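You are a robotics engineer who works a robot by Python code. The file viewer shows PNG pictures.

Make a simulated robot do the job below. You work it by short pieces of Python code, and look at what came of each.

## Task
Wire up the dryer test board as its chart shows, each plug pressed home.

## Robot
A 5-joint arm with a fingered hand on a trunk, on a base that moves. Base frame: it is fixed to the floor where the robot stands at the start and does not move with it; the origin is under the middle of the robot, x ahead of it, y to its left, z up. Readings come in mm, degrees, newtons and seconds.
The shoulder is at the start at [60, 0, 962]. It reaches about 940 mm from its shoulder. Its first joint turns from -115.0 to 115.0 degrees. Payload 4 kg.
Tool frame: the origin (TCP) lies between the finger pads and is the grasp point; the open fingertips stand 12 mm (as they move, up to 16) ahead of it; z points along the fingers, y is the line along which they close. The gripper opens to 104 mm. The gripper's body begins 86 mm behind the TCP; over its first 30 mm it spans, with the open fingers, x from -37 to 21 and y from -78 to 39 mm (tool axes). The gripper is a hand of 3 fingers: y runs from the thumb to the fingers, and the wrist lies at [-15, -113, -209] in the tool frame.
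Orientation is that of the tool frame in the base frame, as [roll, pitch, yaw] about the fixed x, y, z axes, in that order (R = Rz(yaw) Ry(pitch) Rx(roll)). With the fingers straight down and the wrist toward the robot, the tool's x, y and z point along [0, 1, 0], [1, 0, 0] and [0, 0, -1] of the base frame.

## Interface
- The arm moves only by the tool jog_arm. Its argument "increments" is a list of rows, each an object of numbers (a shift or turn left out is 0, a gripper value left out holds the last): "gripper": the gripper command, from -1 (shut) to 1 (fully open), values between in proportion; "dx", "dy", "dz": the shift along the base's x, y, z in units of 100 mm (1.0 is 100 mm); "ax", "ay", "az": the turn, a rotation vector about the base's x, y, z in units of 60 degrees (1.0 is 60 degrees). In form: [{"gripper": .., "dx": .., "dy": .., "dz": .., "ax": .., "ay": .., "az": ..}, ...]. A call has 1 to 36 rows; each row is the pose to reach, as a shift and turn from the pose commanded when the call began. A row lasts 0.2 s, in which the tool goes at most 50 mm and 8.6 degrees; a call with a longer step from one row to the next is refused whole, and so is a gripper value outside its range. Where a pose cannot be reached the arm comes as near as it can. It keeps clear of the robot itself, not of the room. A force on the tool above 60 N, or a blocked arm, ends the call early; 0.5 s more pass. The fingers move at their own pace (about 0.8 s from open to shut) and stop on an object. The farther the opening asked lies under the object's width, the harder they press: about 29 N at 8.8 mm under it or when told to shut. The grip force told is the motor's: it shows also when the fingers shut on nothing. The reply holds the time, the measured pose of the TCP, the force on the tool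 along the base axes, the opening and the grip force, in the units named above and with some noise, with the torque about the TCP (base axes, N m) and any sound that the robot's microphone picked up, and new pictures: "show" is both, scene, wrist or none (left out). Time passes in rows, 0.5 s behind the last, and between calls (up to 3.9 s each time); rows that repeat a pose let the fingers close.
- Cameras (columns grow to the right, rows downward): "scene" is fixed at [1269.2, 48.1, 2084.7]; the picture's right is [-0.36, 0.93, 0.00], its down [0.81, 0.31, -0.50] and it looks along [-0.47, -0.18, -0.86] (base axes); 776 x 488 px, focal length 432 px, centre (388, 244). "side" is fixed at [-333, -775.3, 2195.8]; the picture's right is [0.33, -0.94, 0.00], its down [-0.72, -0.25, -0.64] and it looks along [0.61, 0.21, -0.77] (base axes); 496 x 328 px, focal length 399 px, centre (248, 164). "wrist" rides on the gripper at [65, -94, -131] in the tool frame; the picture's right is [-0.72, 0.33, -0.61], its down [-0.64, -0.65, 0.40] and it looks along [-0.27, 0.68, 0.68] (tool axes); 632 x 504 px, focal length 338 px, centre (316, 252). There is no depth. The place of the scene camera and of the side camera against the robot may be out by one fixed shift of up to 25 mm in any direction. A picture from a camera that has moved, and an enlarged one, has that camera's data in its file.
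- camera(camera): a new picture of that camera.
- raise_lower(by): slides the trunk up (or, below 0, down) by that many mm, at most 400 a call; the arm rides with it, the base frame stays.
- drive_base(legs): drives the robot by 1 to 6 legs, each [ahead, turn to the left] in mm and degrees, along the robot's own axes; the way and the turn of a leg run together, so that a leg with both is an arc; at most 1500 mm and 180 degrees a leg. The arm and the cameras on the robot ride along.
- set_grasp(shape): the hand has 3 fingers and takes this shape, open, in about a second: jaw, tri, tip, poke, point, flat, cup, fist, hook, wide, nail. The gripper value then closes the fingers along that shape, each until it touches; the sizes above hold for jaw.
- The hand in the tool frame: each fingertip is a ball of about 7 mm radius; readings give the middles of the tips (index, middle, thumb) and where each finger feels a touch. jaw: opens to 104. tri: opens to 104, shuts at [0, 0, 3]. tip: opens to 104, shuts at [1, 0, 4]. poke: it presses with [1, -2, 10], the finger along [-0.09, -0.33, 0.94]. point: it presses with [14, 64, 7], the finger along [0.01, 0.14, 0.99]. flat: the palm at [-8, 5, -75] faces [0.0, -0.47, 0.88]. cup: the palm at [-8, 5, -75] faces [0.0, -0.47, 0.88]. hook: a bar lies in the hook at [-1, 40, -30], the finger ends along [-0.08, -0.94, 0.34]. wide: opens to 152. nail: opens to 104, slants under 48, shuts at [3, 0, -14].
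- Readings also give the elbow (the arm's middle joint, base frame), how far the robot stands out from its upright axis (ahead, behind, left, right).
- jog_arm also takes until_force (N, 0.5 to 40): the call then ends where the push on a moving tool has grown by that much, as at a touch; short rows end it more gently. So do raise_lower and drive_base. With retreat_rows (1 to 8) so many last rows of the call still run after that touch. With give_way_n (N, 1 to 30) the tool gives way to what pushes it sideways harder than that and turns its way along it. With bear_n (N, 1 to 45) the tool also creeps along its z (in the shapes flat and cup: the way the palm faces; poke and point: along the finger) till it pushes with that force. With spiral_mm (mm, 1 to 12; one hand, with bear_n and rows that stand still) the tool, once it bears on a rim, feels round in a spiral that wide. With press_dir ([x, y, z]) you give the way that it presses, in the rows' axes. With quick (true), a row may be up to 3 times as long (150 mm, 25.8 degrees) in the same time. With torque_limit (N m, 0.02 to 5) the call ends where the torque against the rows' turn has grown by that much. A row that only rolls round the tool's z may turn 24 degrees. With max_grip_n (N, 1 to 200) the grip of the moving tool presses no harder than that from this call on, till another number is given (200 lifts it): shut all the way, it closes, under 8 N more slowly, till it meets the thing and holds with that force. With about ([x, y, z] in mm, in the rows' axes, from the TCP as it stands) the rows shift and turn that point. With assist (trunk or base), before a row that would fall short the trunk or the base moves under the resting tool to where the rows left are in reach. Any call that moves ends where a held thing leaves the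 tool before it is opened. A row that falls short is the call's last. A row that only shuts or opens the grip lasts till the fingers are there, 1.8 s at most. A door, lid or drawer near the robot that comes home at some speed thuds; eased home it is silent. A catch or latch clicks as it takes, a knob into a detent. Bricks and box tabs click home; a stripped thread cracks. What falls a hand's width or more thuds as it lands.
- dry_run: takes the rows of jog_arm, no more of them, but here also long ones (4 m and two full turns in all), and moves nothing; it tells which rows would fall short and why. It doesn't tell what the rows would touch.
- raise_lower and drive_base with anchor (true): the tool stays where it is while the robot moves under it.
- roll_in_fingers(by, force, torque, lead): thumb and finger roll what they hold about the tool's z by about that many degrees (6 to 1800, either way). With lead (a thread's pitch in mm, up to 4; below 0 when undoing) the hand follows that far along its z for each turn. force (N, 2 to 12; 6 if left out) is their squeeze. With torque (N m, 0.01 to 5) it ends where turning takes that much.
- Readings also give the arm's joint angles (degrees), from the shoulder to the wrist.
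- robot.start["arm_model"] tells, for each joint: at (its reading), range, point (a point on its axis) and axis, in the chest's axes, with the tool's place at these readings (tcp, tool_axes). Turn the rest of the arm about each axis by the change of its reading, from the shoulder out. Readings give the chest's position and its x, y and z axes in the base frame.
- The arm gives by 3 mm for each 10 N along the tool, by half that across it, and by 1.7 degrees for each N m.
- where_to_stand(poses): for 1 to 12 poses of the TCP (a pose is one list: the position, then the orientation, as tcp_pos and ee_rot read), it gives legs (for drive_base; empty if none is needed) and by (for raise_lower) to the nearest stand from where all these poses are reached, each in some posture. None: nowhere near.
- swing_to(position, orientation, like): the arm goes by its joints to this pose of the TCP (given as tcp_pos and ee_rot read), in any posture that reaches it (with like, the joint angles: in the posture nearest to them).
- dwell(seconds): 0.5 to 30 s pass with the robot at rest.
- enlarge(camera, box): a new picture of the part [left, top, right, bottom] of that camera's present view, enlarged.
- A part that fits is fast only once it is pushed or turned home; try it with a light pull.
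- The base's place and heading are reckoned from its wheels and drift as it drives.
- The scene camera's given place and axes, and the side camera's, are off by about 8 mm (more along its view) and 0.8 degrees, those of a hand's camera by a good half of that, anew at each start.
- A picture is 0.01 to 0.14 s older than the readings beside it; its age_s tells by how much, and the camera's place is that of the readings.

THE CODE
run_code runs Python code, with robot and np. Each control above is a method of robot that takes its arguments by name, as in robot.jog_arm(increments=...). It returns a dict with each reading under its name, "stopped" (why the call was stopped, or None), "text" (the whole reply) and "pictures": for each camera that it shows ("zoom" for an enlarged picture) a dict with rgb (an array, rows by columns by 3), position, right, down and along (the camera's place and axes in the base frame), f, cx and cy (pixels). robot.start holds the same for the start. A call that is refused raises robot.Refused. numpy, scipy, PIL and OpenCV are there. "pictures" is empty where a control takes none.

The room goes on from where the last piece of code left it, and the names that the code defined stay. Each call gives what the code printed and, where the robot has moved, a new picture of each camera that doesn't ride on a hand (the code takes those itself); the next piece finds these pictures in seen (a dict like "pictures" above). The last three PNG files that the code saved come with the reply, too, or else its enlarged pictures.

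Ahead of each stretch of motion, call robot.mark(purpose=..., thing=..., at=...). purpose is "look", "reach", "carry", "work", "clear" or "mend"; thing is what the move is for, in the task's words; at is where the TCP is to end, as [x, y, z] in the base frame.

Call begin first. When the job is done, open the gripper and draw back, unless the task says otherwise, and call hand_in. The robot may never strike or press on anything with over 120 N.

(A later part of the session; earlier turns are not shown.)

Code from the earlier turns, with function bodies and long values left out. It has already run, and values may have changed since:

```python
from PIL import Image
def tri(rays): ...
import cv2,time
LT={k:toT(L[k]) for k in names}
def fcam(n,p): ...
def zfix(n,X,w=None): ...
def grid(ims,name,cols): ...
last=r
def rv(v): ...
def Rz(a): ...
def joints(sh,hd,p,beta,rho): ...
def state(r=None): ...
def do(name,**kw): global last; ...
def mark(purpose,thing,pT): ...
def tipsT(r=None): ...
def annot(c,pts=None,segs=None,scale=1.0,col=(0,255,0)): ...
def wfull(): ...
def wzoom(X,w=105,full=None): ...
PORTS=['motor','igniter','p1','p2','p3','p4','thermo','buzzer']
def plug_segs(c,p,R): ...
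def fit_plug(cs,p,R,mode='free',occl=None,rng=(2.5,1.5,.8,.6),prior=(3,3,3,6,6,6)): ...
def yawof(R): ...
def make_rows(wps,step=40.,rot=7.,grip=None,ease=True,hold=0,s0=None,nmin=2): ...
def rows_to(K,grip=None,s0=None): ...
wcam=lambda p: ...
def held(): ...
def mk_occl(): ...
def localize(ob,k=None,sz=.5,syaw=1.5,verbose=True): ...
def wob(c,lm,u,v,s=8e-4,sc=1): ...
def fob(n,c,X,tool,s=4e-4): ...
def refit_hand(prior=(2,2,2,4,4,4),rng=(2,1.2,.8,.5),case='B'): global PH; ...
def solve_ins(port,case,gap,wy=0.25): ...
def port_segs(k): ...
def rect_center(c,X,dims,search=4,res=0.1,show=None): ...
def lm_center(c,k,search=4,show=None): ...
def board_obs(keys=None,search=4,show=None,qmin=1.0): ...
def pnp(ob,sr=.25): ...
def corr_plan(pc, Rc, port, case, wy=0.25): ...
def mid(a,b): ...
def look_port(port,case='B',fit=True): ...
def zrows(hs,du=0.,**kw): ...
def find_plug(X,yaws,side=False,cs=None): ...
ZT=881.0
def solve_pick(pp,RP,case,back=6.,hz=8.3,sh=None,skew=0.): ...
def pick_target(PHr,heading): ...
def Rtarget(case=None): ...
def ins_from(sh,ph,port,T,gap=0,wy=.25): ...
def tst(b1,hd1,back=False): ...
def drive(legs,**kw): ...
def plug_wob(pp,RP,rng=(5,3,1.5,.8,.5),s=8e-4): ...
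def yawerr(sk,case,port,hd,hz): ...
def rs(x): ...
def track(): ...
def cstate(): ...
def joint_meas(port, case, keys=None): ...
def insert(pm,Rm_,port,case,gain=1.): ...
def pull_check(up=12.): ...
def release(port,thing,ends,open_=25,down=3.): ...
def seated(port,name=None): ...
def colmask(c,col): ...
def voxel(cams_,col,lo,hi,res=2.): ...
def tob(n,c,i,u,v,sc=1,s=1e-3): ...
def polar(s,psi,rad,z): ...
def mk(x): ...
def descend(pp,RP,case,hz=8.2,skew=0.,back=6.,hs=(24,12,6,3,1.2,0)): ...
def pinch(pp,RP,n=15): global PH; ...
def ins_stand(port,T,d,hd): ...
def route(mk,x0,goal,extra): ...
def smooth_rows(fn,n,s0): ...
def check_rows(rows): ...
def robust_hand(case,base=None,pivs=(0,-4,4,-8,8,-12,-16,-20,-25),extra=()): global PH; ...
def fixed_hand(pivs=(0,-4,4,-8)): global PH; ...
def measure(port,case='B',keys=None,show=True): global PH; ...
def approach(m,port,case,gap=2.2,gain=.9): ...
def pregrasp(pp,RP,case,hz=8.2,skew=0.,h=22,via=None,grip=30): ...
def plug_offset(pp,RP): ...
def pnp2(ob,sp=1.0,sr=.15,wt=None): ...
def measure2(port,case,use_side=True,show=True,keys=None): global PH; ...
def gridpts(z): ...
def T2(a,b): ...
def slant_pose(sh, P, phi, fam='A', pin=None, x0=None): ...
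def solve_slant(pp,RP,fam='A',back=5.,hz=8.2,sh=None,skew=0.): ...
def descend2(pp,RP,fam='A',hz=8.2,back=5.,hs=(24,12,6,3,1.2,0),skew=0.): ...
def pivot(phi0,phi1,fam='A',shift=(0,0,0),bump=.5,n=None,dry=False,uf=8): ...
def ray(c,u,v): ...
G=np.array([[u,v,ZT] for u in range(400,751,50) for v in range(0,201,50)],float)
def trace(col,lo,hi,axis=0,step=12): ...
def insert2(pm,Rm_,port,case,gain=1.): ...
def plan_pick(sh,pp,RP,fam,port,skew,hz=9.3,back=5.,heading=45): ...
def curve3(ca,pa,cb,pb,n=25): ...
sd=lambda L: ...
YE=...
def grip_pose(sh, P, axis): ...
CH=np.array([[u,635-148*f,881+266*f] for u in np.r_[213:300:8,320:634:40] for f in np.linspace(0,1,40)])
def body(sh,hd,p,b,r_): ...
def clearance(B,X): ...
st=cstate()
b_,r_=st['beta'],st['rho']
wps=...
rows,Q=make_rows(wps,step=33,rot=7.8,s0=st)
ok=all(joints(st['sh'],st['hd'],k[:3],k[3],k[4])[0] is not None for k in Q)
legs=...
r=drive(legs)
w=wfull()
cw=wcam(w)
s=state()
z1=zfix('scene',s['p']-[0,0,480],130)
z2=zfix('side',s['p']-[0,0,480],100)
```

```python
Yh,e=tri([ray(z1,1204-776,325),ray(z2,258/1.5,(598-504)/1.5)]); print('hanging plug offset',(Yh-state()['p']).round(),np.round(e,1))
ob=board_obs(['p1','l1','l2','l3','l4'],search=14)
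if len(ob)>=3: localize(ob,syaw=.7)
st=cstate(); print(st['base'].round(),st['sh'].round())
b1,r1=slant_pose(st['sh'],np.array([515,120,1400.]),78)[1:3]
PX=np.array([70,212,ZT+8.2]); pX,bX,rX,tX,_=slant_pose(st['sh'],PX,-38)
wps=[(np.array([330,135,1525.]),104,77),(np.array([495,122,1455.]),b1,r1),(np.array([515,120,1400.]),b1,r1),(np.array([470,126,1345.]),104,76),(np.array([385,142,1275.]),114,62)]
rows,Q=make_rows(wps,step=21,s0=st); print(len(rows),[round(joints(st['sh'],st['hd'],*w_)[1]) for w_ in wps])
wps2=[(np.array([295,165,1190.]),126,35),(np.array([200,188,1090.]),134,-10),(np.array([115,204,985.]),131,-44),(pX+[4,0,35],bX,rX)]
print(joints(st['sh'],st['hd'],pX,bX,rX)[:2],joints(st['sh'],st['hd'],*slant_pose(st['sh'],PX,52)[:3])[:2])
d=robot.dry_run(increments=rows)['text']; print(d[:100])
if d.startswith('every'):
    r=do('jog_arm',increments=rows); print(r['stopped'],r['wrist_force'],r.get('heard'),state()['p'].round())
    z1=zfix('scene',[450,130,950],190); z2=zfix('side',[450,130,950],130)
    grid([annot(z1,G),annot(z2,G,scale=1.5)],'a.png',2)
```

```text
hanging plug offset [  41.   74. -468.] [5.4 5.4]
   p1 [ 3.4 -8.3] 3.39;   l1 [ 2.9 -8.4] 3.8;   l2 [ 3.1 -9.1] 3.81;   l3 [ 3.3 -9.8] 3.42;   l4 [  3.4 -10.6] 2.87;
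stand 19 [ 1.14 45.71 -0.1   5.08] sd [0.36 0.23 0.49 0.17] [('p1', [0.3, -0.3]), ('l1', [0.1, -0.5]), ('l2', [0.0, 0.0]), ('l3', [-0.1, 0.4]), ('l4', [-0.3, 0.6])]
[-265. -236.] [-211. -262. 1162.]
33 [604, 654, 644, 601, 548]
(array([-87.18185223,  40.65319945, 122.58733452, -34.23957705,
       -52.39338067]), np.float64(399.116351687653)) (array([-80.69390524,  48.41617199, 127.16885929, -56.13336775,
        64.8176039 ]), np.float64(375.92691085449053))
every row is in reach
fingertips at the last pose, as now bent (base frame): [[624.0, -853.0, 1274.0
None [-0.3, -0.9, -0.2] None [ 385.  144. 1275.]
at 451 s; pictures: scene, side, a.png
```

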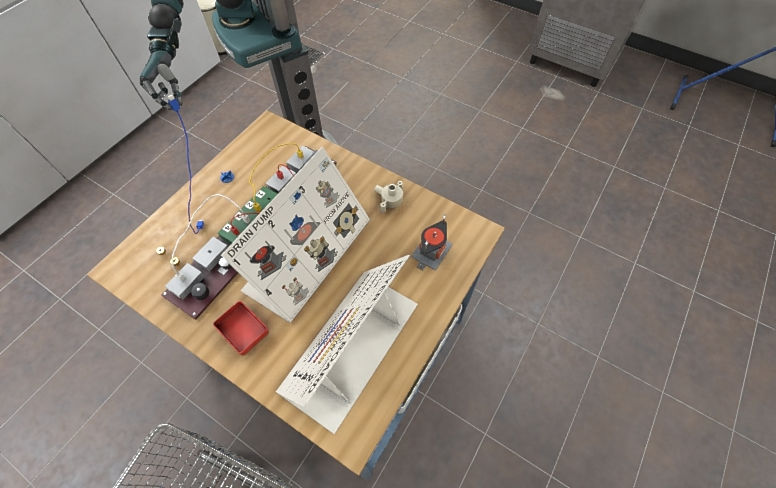

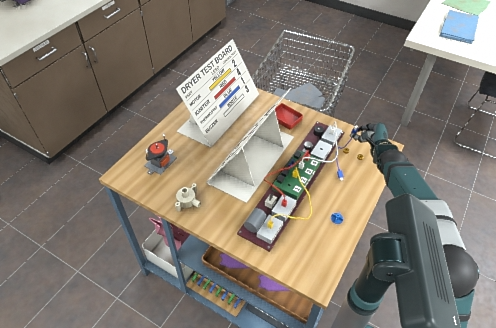

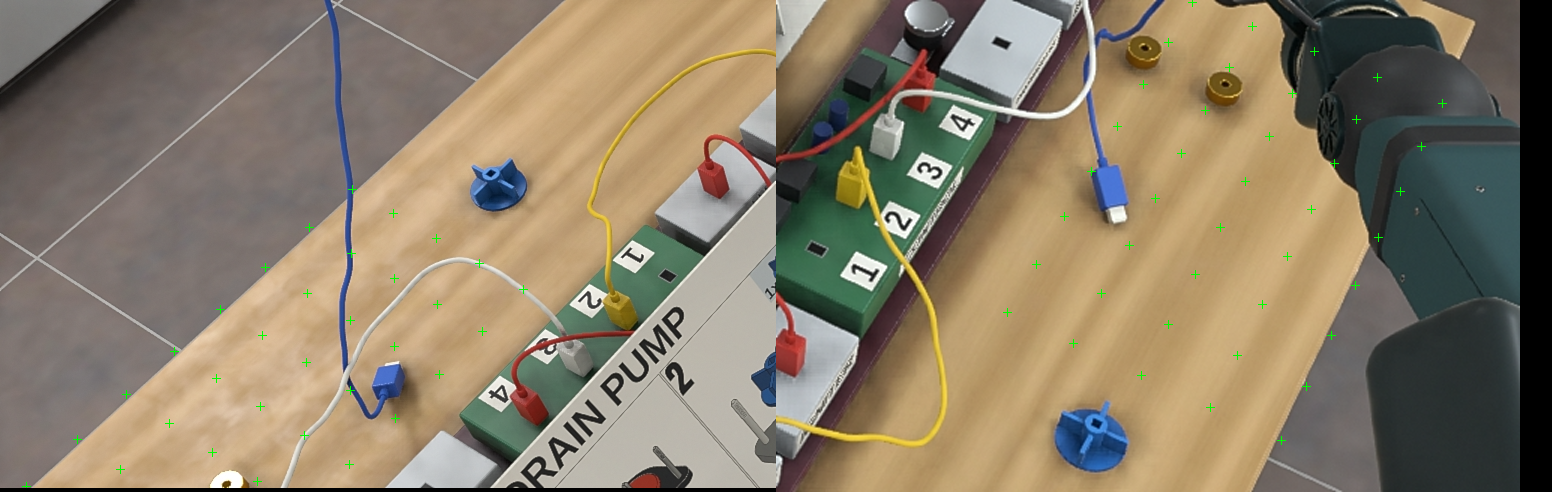

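```python
z1=zfix('scene',[540,200,985],110); z2=zfix('side',[540,200,985],75)
grid([z1.rgb,annot(z2,scale=1.5)],'a.png',2)
c1,c2=z1,z2
trace('blue',(400,100,882),(640,250,1180),2,16)
Image.fromarray(wfull()['rgb']).resize((1264,1008)).save('b.png')
```

```text
blue [535. 179. 890.] [8. 6. 4.] 862
blue [534. 186. 904.] [9. 7. 4.] 773
blue [542. 199. 920.] [12.  8.  5.] 252
blue [546. 208. 936.] [9. 6. 5.] 143
blue [558. 219. 950.] [13.  8.  4.] 55
blue [572. 229. 965.] [1. 1. 4.] 7
blue [ 561.  223. 1002.] [3. 1. 4.] 18
blue [ 551.  219. 1018.] [4. 2. 4.] 37
blue [ 537.  214. 1033.] [4. 2. 4.] 46
blue [ 522.  212. 1049.] [5. 1. 5.] 45
blue [ 506.  206. 1066.] [4. 3. 4.] 45
blue [ 492.  201. 1081.] [5. 3. 5.] 52
blue [ 483.  199. 1091.] [1. 1. 1.] 3
at 451 s; pictures: a.png, b.png
```

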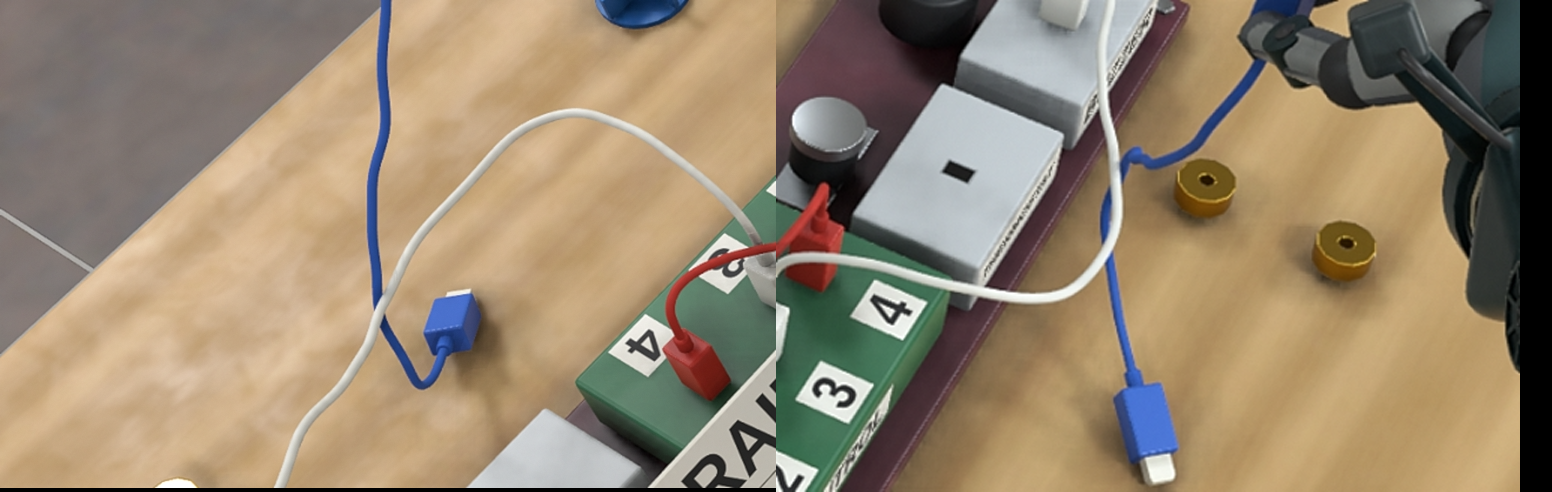

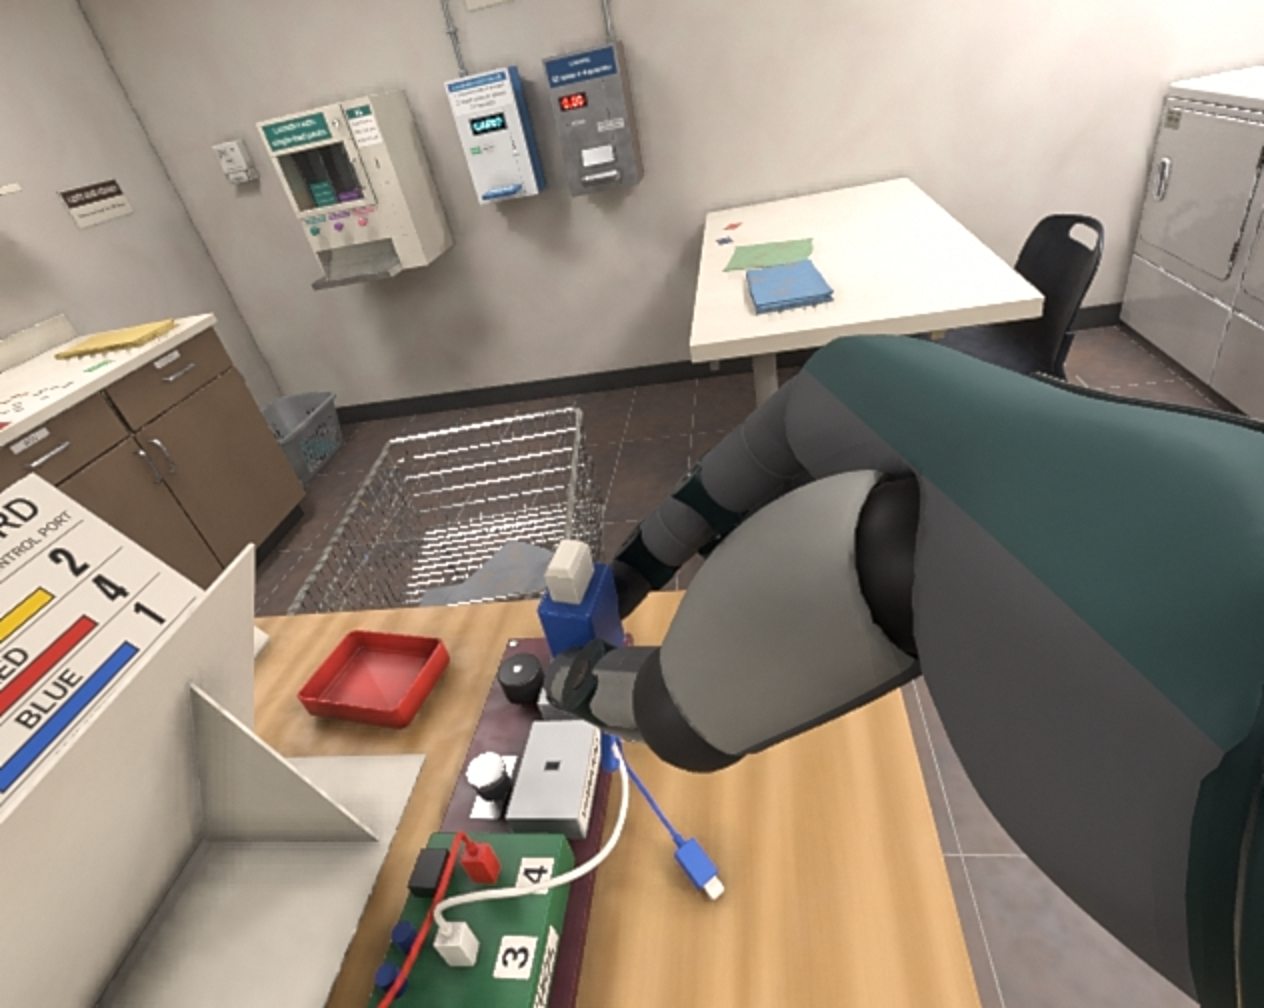

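```python
st=cstate(); pX,bX,rX,tX,_=slant_pose(st['sh'],PX,-36)
wps2=[(np.array([285,160,1225.]),126,35),(np.array([185,185,1130.]),134,-10),(np.array([105,202,1010.]),131,-42),(pX+[3,0,30],bX,rX)]
rows,Q=make_rows(wps2,step=24,rot=7,s0=st); d=robot.dry_run(increments=rows)['text']; print(len(rows),d[:100])
if d.startswith('every'):
    r=do('jog_arm',increments=rows); print(r['stopped'],r['wrist_force'],r.get('heard'),state()['p'].round(),r['fingertips'])
    z1=zfix('scene',[330,170,900],230); z2=zfix('side',[330,170,900],160)
    G2=np.array([[u,v,ZT] for u in range(0,651,50) for v in range(0,251,50)],float)
    grid([annot(z1,G2),annot(z2,G2,scale=1.5)],'a.png',2)
    pe,Re=held(); c=wzoom(pe,120); s=state(); oc=mk_occl(); pin=s['p']+s['R']@np.array(last['fingertips'])[[0,2]].mean(0); out=[]
    for piv in(0,-5,-10,-15,5):
        A=rv(s['R'][:,1]*piv); a,b,q=fit_plug([c],pin+A@(pe-pin),A@Re,occl=oc,rng=(2.5,1.5,.8,.5),prior=(2,2,2,4,4,4)); out.append((q[0]*q[2]/(1+10*q[1]),a,b,q))
    _,a,b,q=max(out,key=lambda o:o[0]); PH=(s['R'].T@(a-s['p']),s['R'].T@b); print(q,'axis',b[:,0].round(3),'wide',b[:,1].round(3),'pinch in plug',(b.T@(pin-a)).round(1),'yaw',yawof(b),tX)
    Image.fromarray(annot(c,None,plug_segs(c,a,b))).save('b.png')
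```

```text
25 every row is in reach
fingertips at the last pose, as now bent (base frame): [[333.0, -680.0, 918.0]
None [-0.5, 0.3, 0.4] None [ 70. 211. 922.] [[1.3, 12.5, 3.7], [-7.7, -3.2, -58.0], [0.2, -13.4, 3.0]]
(112, 0.05, 0.96) axis [-0.981 -0.154  0.12 ] wide [ 0.163 -0.984  0.068] pinch in plug [-4.8  0.4  1.3] yaw -171.05497299188198 189.36656270833387
at 456 s; pictures: scene, side, a.png, b.png
```

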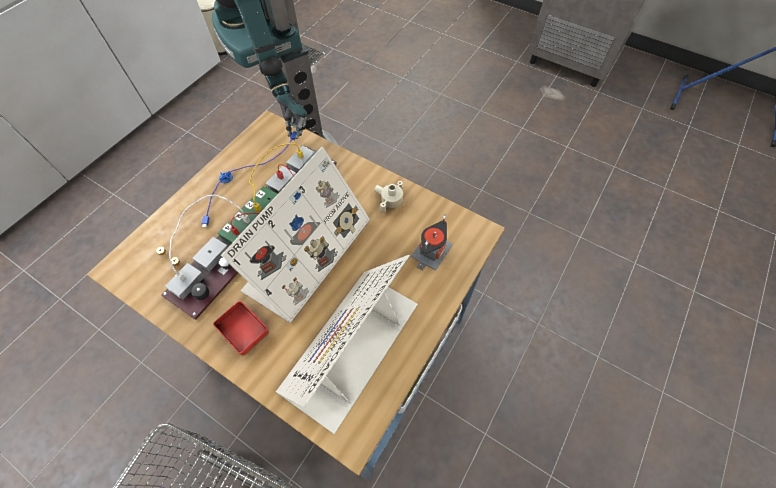

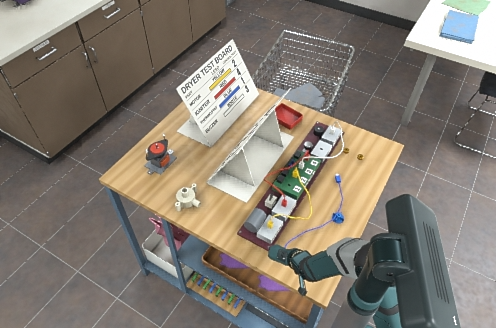

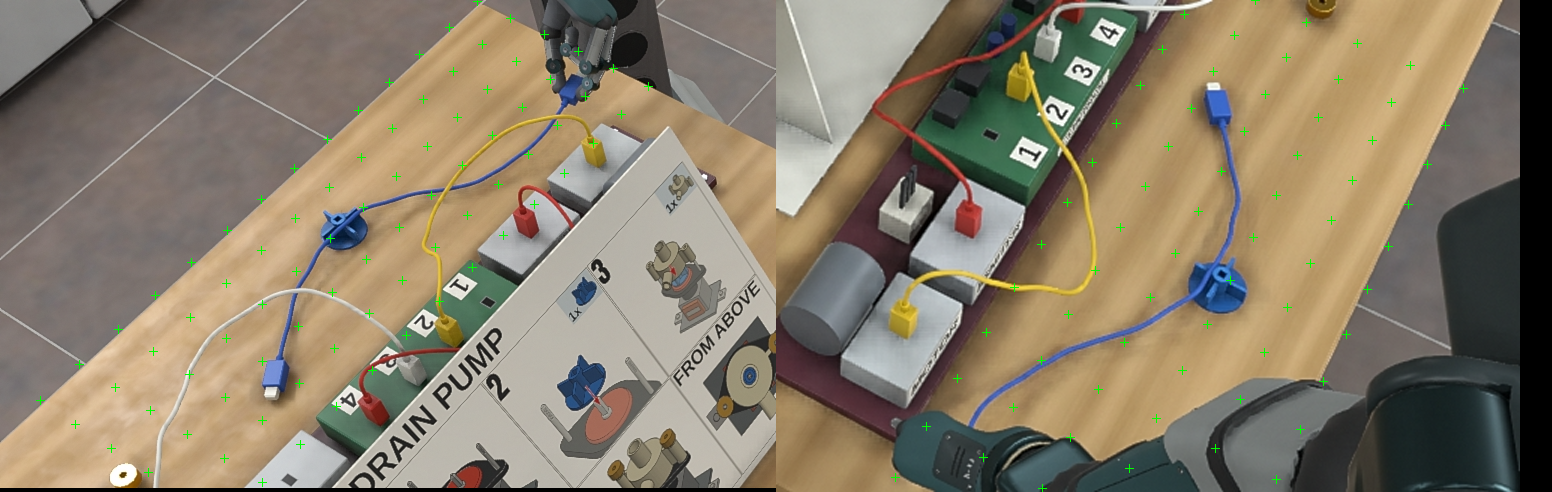

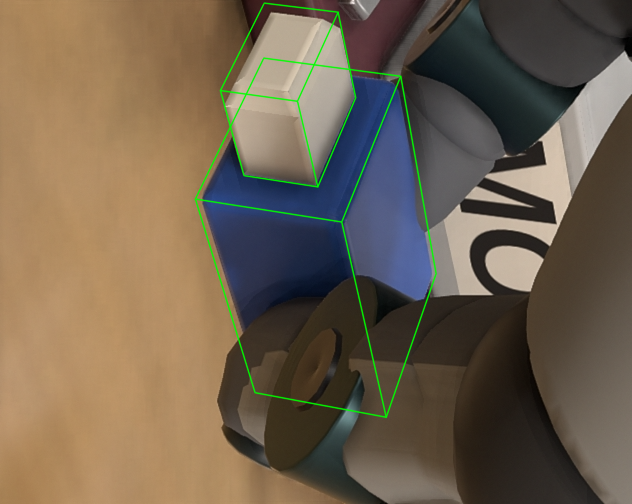

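```python
IP=np.array([300,95,895.])
i1=zfix('scene',IP,64); i2=zfix('side',IP,42)
def crop0(n,c,X,w):
    c0=fcam(n,robot.start['pictures'][n]); H,W=c.rgb.shape[:2]
    yy,xx=np.mgrid[0:H,0:W]; n_=np.stack([(xx+.5-c.cx)/c.f,(yy+.5-c.cy)/c.f,np.ones_like(xx,float)],-1)@c.R.T+c.pos
    px=c0.proj(n_.reshape(-1,3)).reshape(H,W,2).astype(np.float32)-.5
    return cv2.remap(c0.rgb,px[...,0],px[...,1],cv2.INTER_CUBIC)
try:
    grid([i1.rgb,annot(i2,scale=1.5),crop0('scene',i1,IP,64),cv2.resize(crop0('side',i2,IP,42),None,fx=1.5,fy=1.5)],'a.png',2)
except Exception as e:
    print(e,vars(i1).keys()); grid([i1.rgb,annot(i2,scale=1.5)],'a.png',2)
ppY,RPY,cs=find_plug([520,185,888],[25,35,45])
```

```text
plug [514.7 184.2 887.7] yaw 36.4 (152, 0.09, 0.95)
at 456 s; pictures: a.png
```

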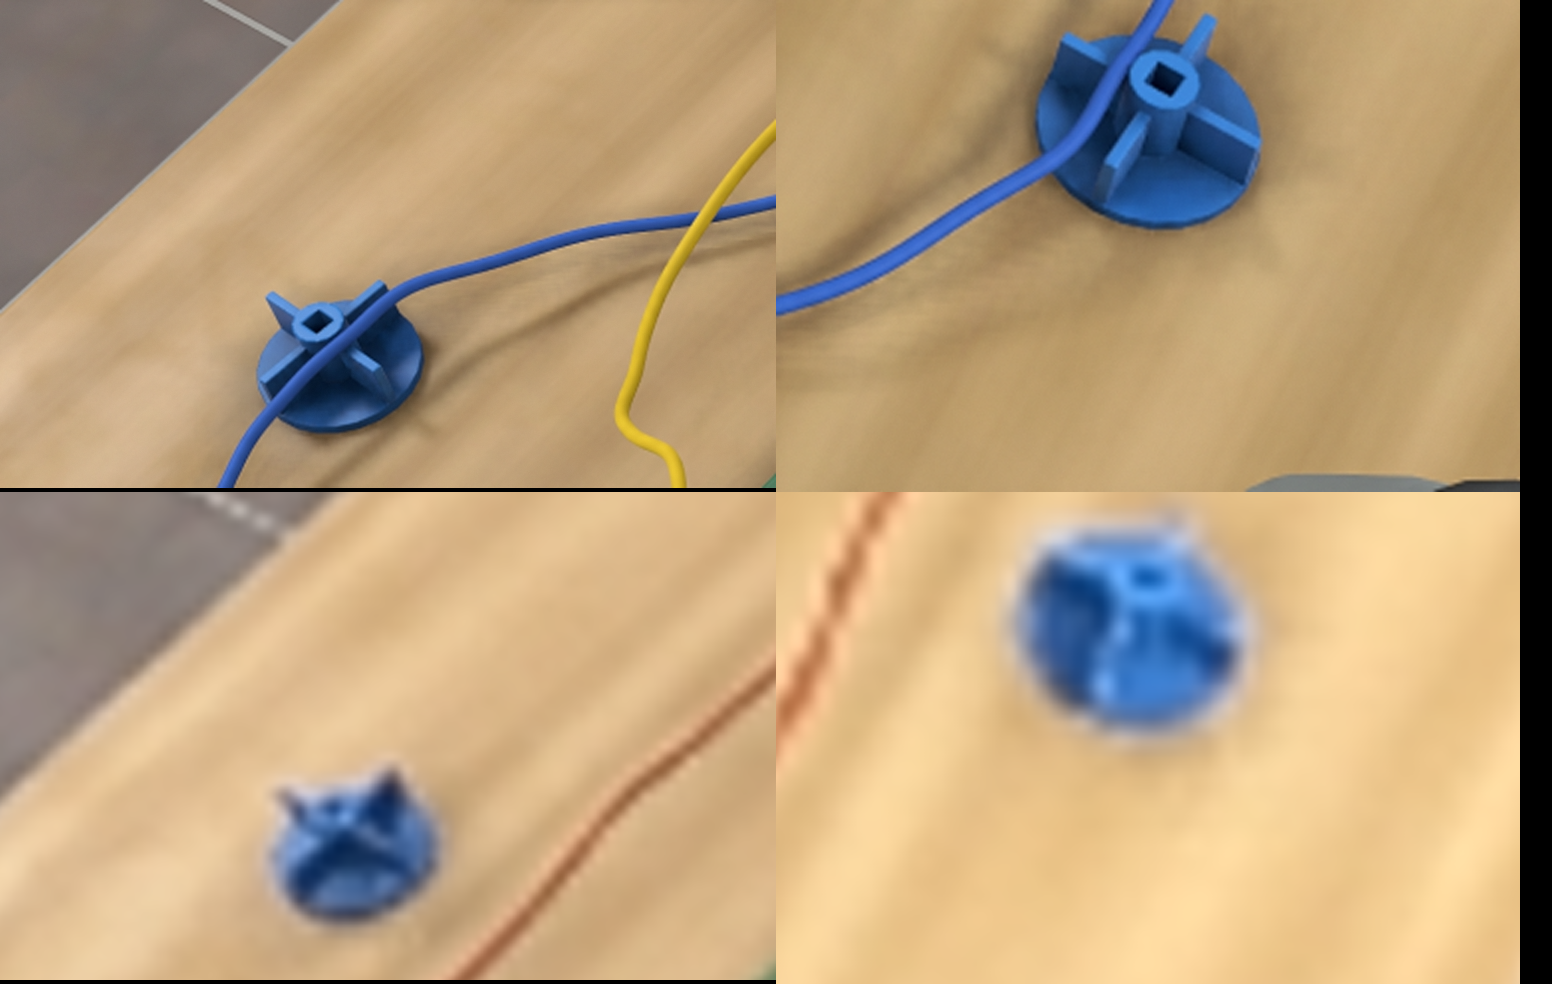

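```python
st=cstate(); pin=np.array(last['fingertips'])[[0,2]].mean(0)
PX=np.array([45,216,ZT+9.2]); pX,bX,rX,tX,_=slant_pose(st['sh'],PX,-40,pin=pin)
K=[(st['p']+(pX-st['p'])*[f,f,g],st['beta']+(bX-st['beta'])*f,st['rho']+(rX-st['rho'])*f) for f,g in((.15,.03),(.45,.15),(.75,.35),(.95,.6),(1,.8),(1,.92),(1,1))]
mark('work','turn the blue plug into the plugging grip',pX)
r=do('jog_arm',increments=rows_to(K,s0=st),until_force=3.5); print(r['stopped'],r['wrist_force'],(state()['p']-pX).round(1),r.get('touch'),tipsT()[[0,2]].round(1).tolist())
pe,Re=held(); c=wzoom(pe,120); a,b,q=fit_plug([c],pe,Re,occl=mk_occl()); print(a.round(1),b[:,0].round(3),b[:,1].round(3),q)
i1=zfix('scene',[250,140,890],130)
grid([annot(c,None,plug_segs(c,a,b)),i1.rgb],'a.png',2)
```

```text
None [-0.5, 0.1, -0.6] [-0.3 -0.4  1.8] [[1.3, 9.7, 3.3], None, [0.8, -8.2, 3.0]] [[41.2, 228.1, 891.3], [47.3, 203.0, 891.9]]
[ 39.4 214.8 890.6] [-0.975 -0.216  0.051] [ 0.218 -0.976  0.028] (108, 0.05, 0.96)
at 459 s; pictures: scene, side, a.png
```

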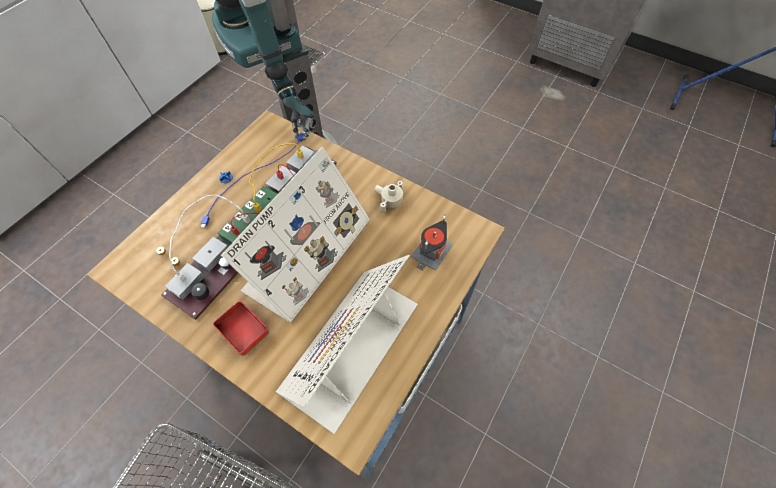

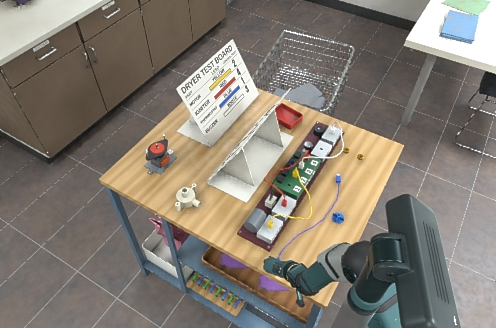

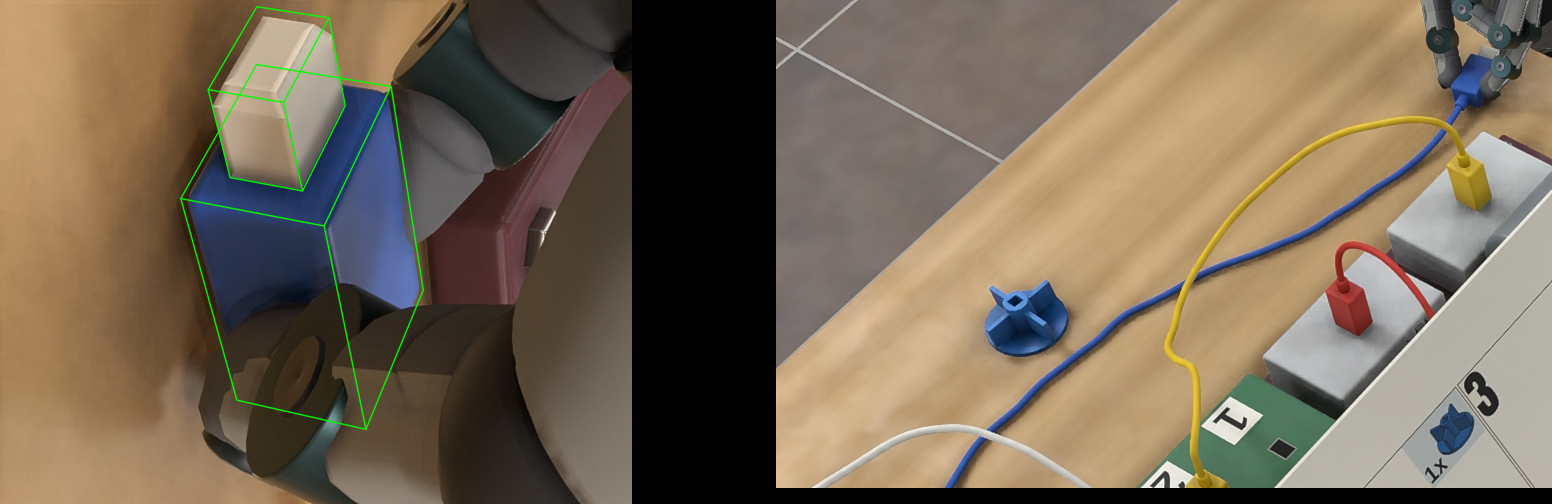

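```python
r=do('jog_arm',increments=zrows([-1.4,-2.4,-3.0,-3.0],grip=-1.),max_grip_n=5); print(r['stopped'],r['wrist_force'],r.get('mean force'),r['finger_force'],r.get('touch'),tipsT()[[0,2]].round(1).tolist())
pe,Re=held(); c=wzoom(pe,120); a,b,q=fit_plug([c],pe,Re,occl=mk_occl()); print(a.round(1),b[:,0].round(3),b[:,1].round(3),q)
Image.fromarray(annot(c,None,plug_segs(c,a,b))).save('a.png')
K=pivot(-40,53,shift=(18,-4,0),bump=.3,dry=True)
```

```text
None [-1.2, -0.9, 3.6] None 6.1 [[1.2, 8.6, 4.3], None, [0.4, -8.9, 3.5]] [[42.7, 230.1, 889.5], [48.8, 202.3, 890.2]]
[ 40. 215. 889.] [-0.976 -0.216 -0.003] [ 0.216 -0.976  0.02 ] (112, 0.03, 0.99)
start mismatch [0. 0. 0.] 0.18 -0.08
every row is in reach
fingertips at the last pose, as now be 24 end yaw 98.9
at 460 s; pictures: scene, side, a.png
```

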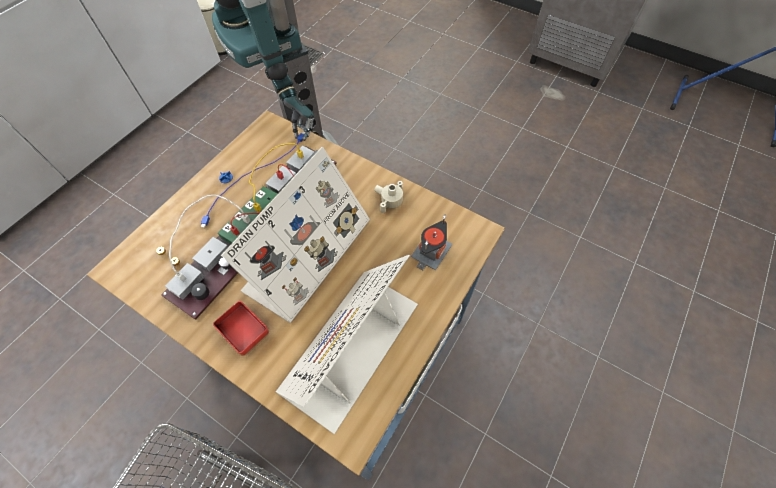

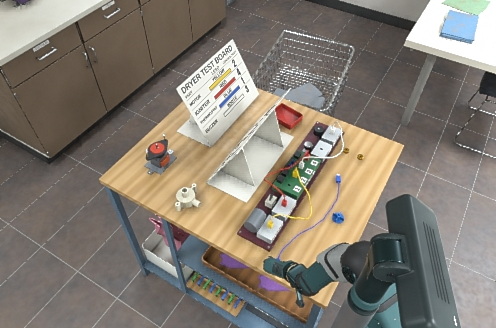

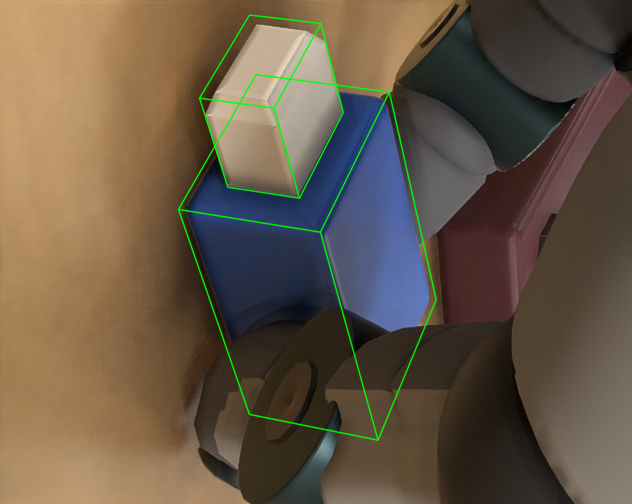

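```python
K,tend=pivot(-40,52,shift=(18,-4,.9),bump=.7)
if not last['stopped']:
    r=do('jog_arm',increments=[dict(gripper=-1.)]*2,max_grip_n=22); print(r['grip_width'],r['finger_force'],r['fingertips'],r['wrist_force'])
s=state(); pin=s['p']+s['R']@np.array(last['fingertips'])[[0,2]].mean(0)
Re=Rz(tend+4); pe=pin+Re[:,0]*4.5-[0,0,.5]; PH=(s['R'].T@(pe-s['p']),s['R'].T@Re)
im=robust_hand('A',pivs=(0,-5,5,-10)); print(PH[1].round(3))
TGT=pick_target(PH[1],50); st=cstate(); p_,b_,r_,e=ins_from(st['sh'],PH,'p1',TGT,gap=10); print(p_.round(1),b_,r_,e.round(1),joints(st['sh'],st['hd'],p_,b_,r_)[:2])
i1=zfix('scene',[280,160,890],200)
grid([im,i1.rgb],'a.png',2)
```

```text
start mismatch [0. 0. 0.] 0.18 -0.08
every row is in reach
fingertips at the last pose, as now be 23 end yaw 99.3
pivot None [-0.1, -0.4, 0.1] 5.1 14.2 [[0.8, 11.5, 3.2], [-8.5, -3.2, -56.7], [0.6, -11.4, 2.4]] [[0.6, 8.9, 2.3], None, [1.4, -9.3, 2.3]] [ 0.2 -1.6 -2. ] 465.0
10.8 21.5 [[0.5, 10.0, 3.5], [-8.0, -2.7, -58.7], [1.1, -9.9, 1.9]] [0.4, 0.0, 2.3]
best 0 [-0.6 -6.9  2.9] (95, 0.03, 1.0) theta 44.7 pinch in plug [-3.2 -0.2 -0.2]
[[ 0.699 -0.082  0.711]
 [-0.121 -0.993  0.005]
 [ 0.705 -0.09  -0.703]]
[344.3 325.9 970.6] 119.36678708157439 -53.3697403869803 [-0.1 -0.1 -2.1] (array([-73.65290857,  60.35423332,  66.50846037,  -7.4959066 ,
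       -53.36974039]), np.float64(621.3836520903177))
at 466 s; pictures: scene, side, a.png
```

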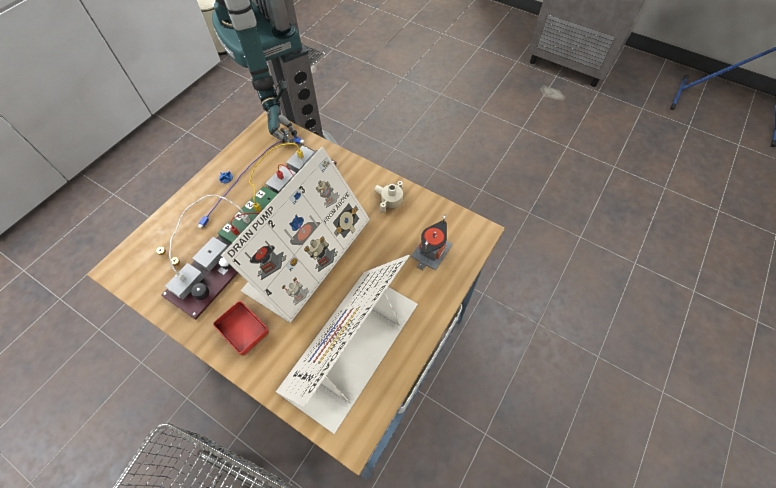

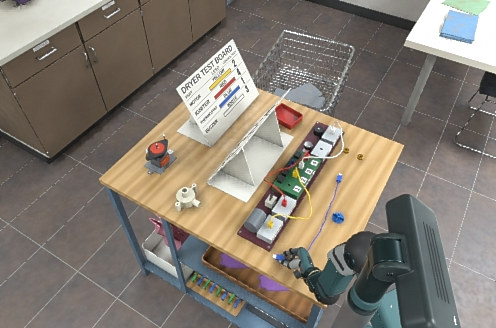

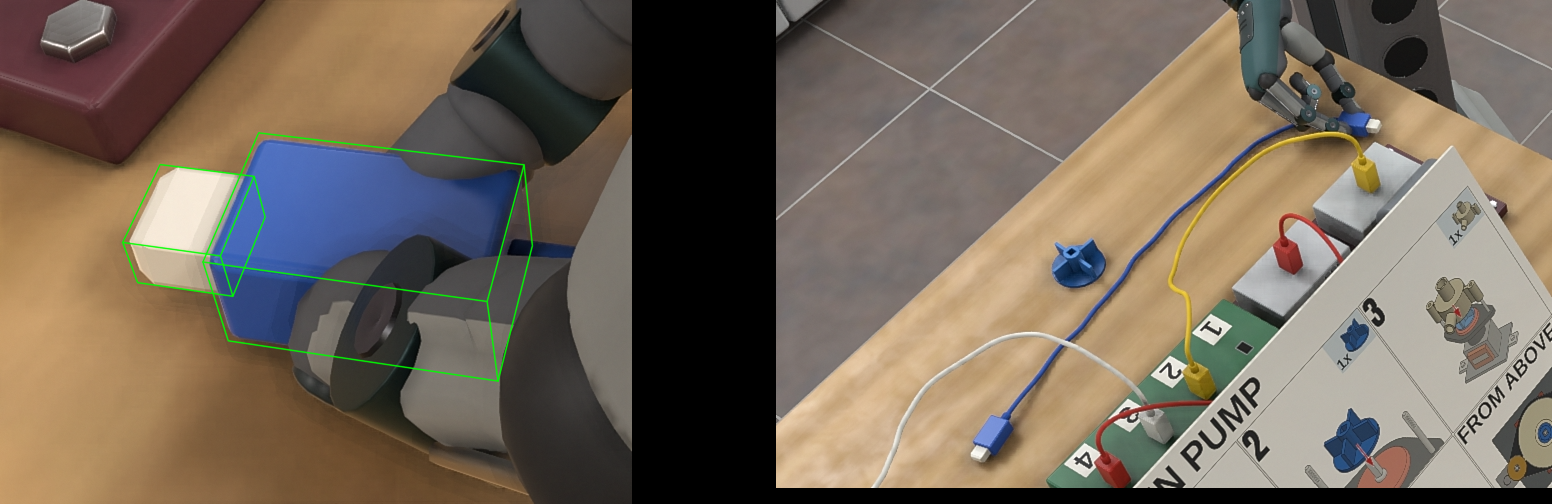

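```python
st=cstate()
wps=[(st['p']+[10,4,50],st['beta'],st['rho']),(np.array([120,240,1045.]),127,42),(np.array([205,282,1115.]),134,0),(np.array([300,320,1085.]),124,-42),(p_+[-4,0,35],b_,r_),(p_,b_,r_)]
rows,Q=make_rows(wps,step=24,rot=7,s0=st); d=robot.dry_run(increments=rows)['text']; print(len(rows),d[:100])
print([int(clearance(body(st['sh'],st['hd'],k[:3],k[3],k[4]),np.r_[YE,[[143,299,965],[150,290,995],[175,260,1000],[230,228,990],[253,299,965],[253,310,995],[258,345,1000]]]).min()) for k in Q])
if d.startswith('every'):
    mark('carry','blue plug to control port 1',p_)
    r=do('jog_arm',increments=rows); print(r['stopped'],(state()['p']-p_).round(1),r['wrist_force'],r['finger_force'],r.get('touch'))
    m,mf,mw=measure2('p1','A')
    z1=zfix('scene',[380,200,930],150); z2=zfix('side',[380,200,930],110)
    grid([z1.rgb,annot(z2,scale=1.5)],'b.png',2)
```

```text
27 every row is in reach
fingertips at the last pose, as now bent (base frame): [[630.0, -653.0, 968.0]
[113, 104, 93, 80, 68, 57, 53, 54, 58, 67, 79, 87, 95, 101, 106, 108, 101, 95, 91, 88, 85, 73, 50, 31, 18, 17, 16]
None [-2.   0.3 -0.6] [-0.3, -0.4, -0.4] 22.0 [[0.4, 8.6, 2.5], None, [1.4, -9.1, 2.1]]
   p1 [-5.   1.5] 0.0;   thermo [-5.   0.9] 0.0;   l1 [-5.   1.4] 0.0;   l2 [-5.   1.3] 0.0;   l3 [-5.   1.2] 0.0;   l4 [-5.  1.] 0.0;
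wrist: tip-port [-4.28  1.05  9.64] [ 2.12  3.4  -1.8 ] (95, 0.05, 1.0)
fixed: tip-port [-1.59 -2.03  9.64] [ 0.45  0.41 -1.83] (58, 0.11, 0.86)
all:   tip-port [-1.89 -2.54  9.01] [-0.13  0.48 -1.39] (98, 0.11, 0.86)
in hand: shift [ 0.42  2.78 -0.5 ] turn [-0.72 -0.57  0.16]
at 472 s; pictures: scene, side, a.png, b.png
```

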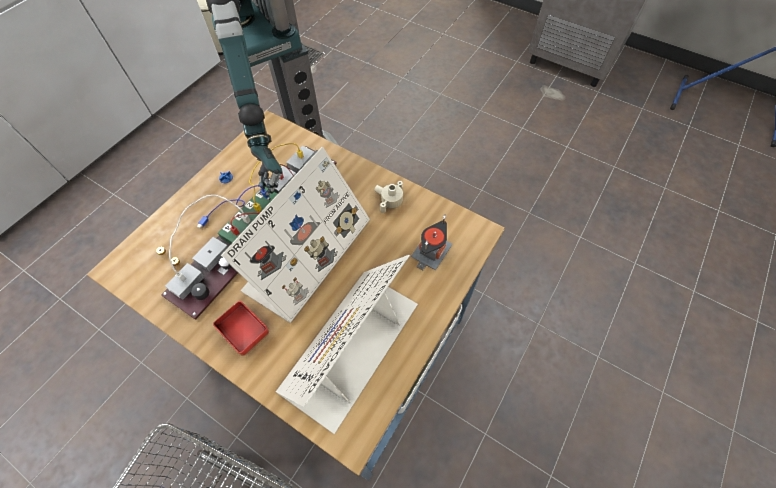

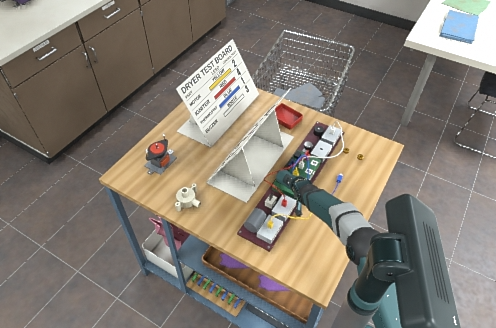

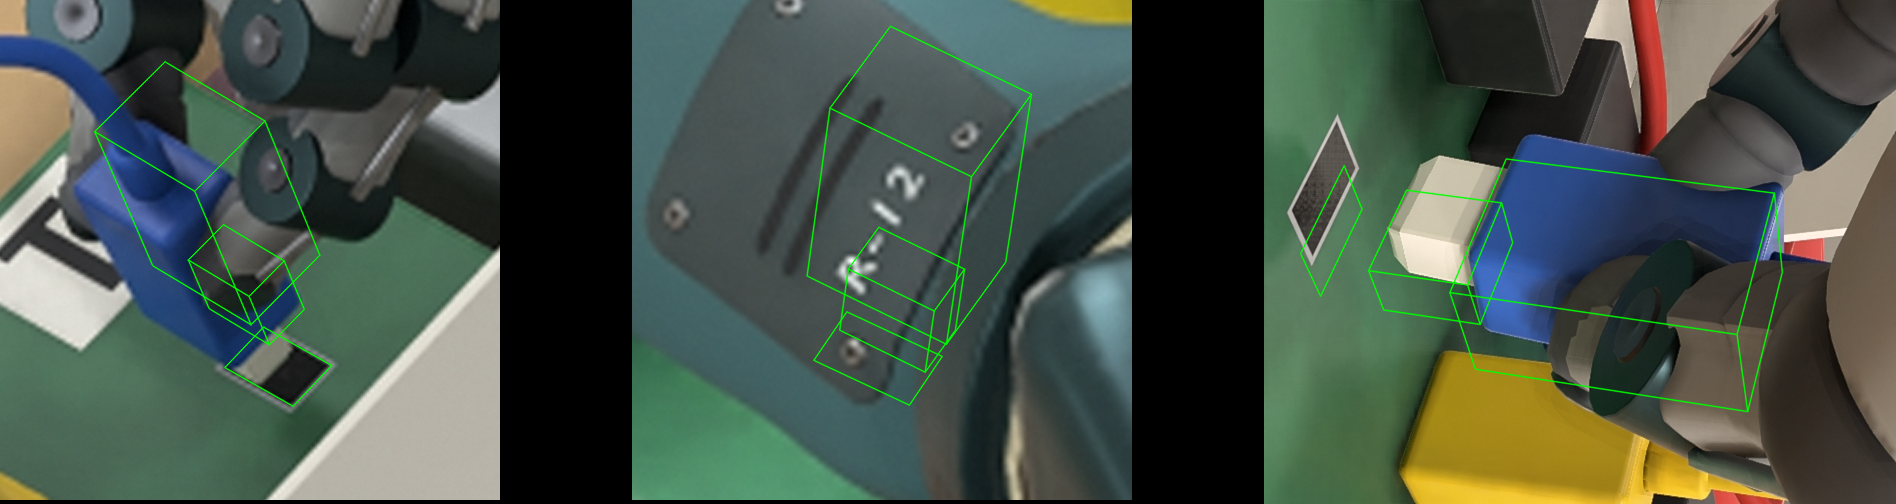

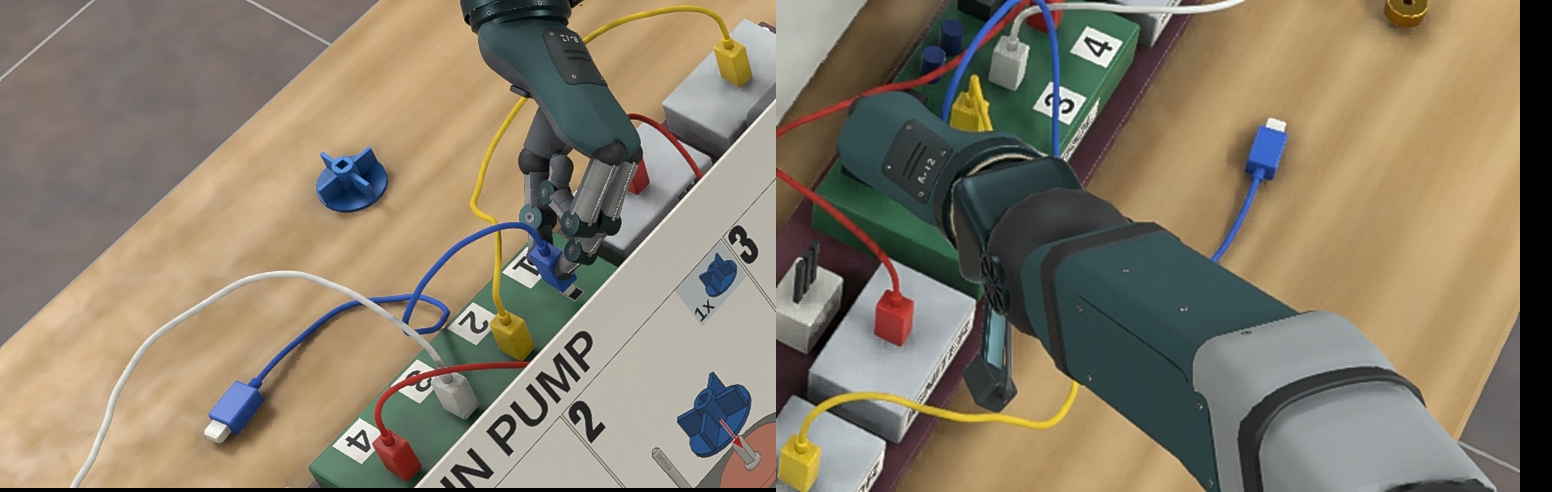

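```python
ob=board_obs(search=12); localize(ob)
PH=(np.array(PH[0])-PH[1]@np.array([.42,2.78,-.5]),PH[1])
im=robust_hand('A',pivs=(0,-4,4))
m,mf,mw=measure2('p1','A',use_side=False)
```

```text
p1 [-5.5  1.5] 3.44;   thermo [-6.1  1. ] 2.29;   l1 [-5.5  1.4] 3.92;   l2 [-5.4  1.3] 3.94;   l3 [-5.5  1.2] 2.27;   l4 [-5.7  1. ] 2.02;
stand 19 [ 6.87 44.47 -0.16  5.17] sd [0.29 0.12 0.15 0.05] [('p1', [-0.3, 0.7]), ('thermo', [0.6, 0.9]), ('l1', [-0.3, -0.2]), ('l2', [-0.3, -0.5]), ('l3', [0.1, -0.1]), ('l4', [0.6, -0.6])]
best 4 [-0.2 -3.1 -2.1] (95, 0.04, 1.0) theta 48.4 pinch in plug [-3.1 -0.5 -0.5]
   p1 [0.  0.1] 3.44;   thermo [-0.7 -0.1] 2.39;   l1 [0.1 0. ] 4.01;   l2 [0.1 0. ] 3.77;   l3 [0. 0.] 2.28;   l4 [-0.2 -0.1] 1.98;
pnp [ 0.19  0.07 -0.13  0.   -0.04 -0.  ] res 0.3
wrist: tip-port [ 1.39 -0.3   9.52] [ 2.24  3.31 -1.21] (95, 0.04, 1.0)
fixed: tip-port [5.05 2.65 9.6 ] [ 3.57  3.38 -2.44] (116, 0.08, 1.0)
all:   tip-port [4.32 1.68 8.22] [ 3.2   3.64 -1.58] (209, 0.1, 0.91)
in hand: shift [ 1.09 -1.35 -2.82] turn [ 0.4  -0.15 -1.16]
at 472 s; pictures: a.png
```

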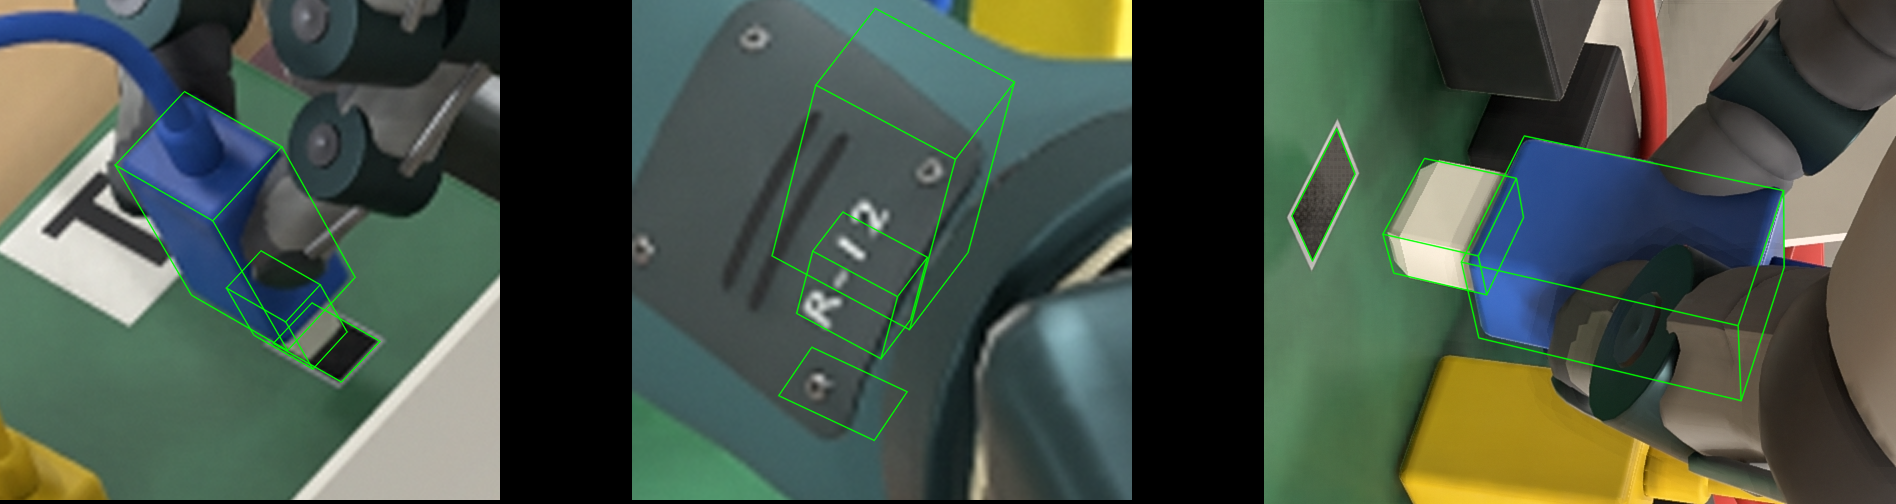

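```python
approach(m,'p1','A',gap=2.5,gain=1.)
m,mf,mw=measure2('p1','A',use_side=False)
```

```text
approach [-6.3 -0.1 -8.3] err [0.1 0.1 1.6] [0.4, -0.1, -0.9] 22.2 [[0.5, 10.0, 3.5], [-8.0, -2.7, -58.7], [1.1, -9.9, 1.9]]
   p1 [-1.3 -3.6] 2.23;   thermo [-3.5 -3.3] 2.44;   l1 [-1.3 -3.1] 3.2;   l2 [-1.5 -2.4] 3.56;   l3 [-1.6 -2.2] 1.84;   l4 [-2.  -2.2] 3.04;
pnp [-1.17  1.73  1.27  0.06  0.11 -0.01] res 1.5
wrist: tip-port [-2.66 -1.26  4.1 ] [-0.45 -0.65  1.58] (96, 0.06, 0.99)
fixed: tip-port [2.06 1.82 4.19] [ 0.2  -0.11  0.86] (111, 0.07, 0.99)
all:   tip-port [1.25 1.23 2.48] [ 1.37 -0.03  1.05] (184, 0.14, 0.88)
in hand: shift [ 0.31  0.12 -1.04] turn [ 0.44  0.26 -1.23]
at 474 s; pictures: scene, side, a.png
```

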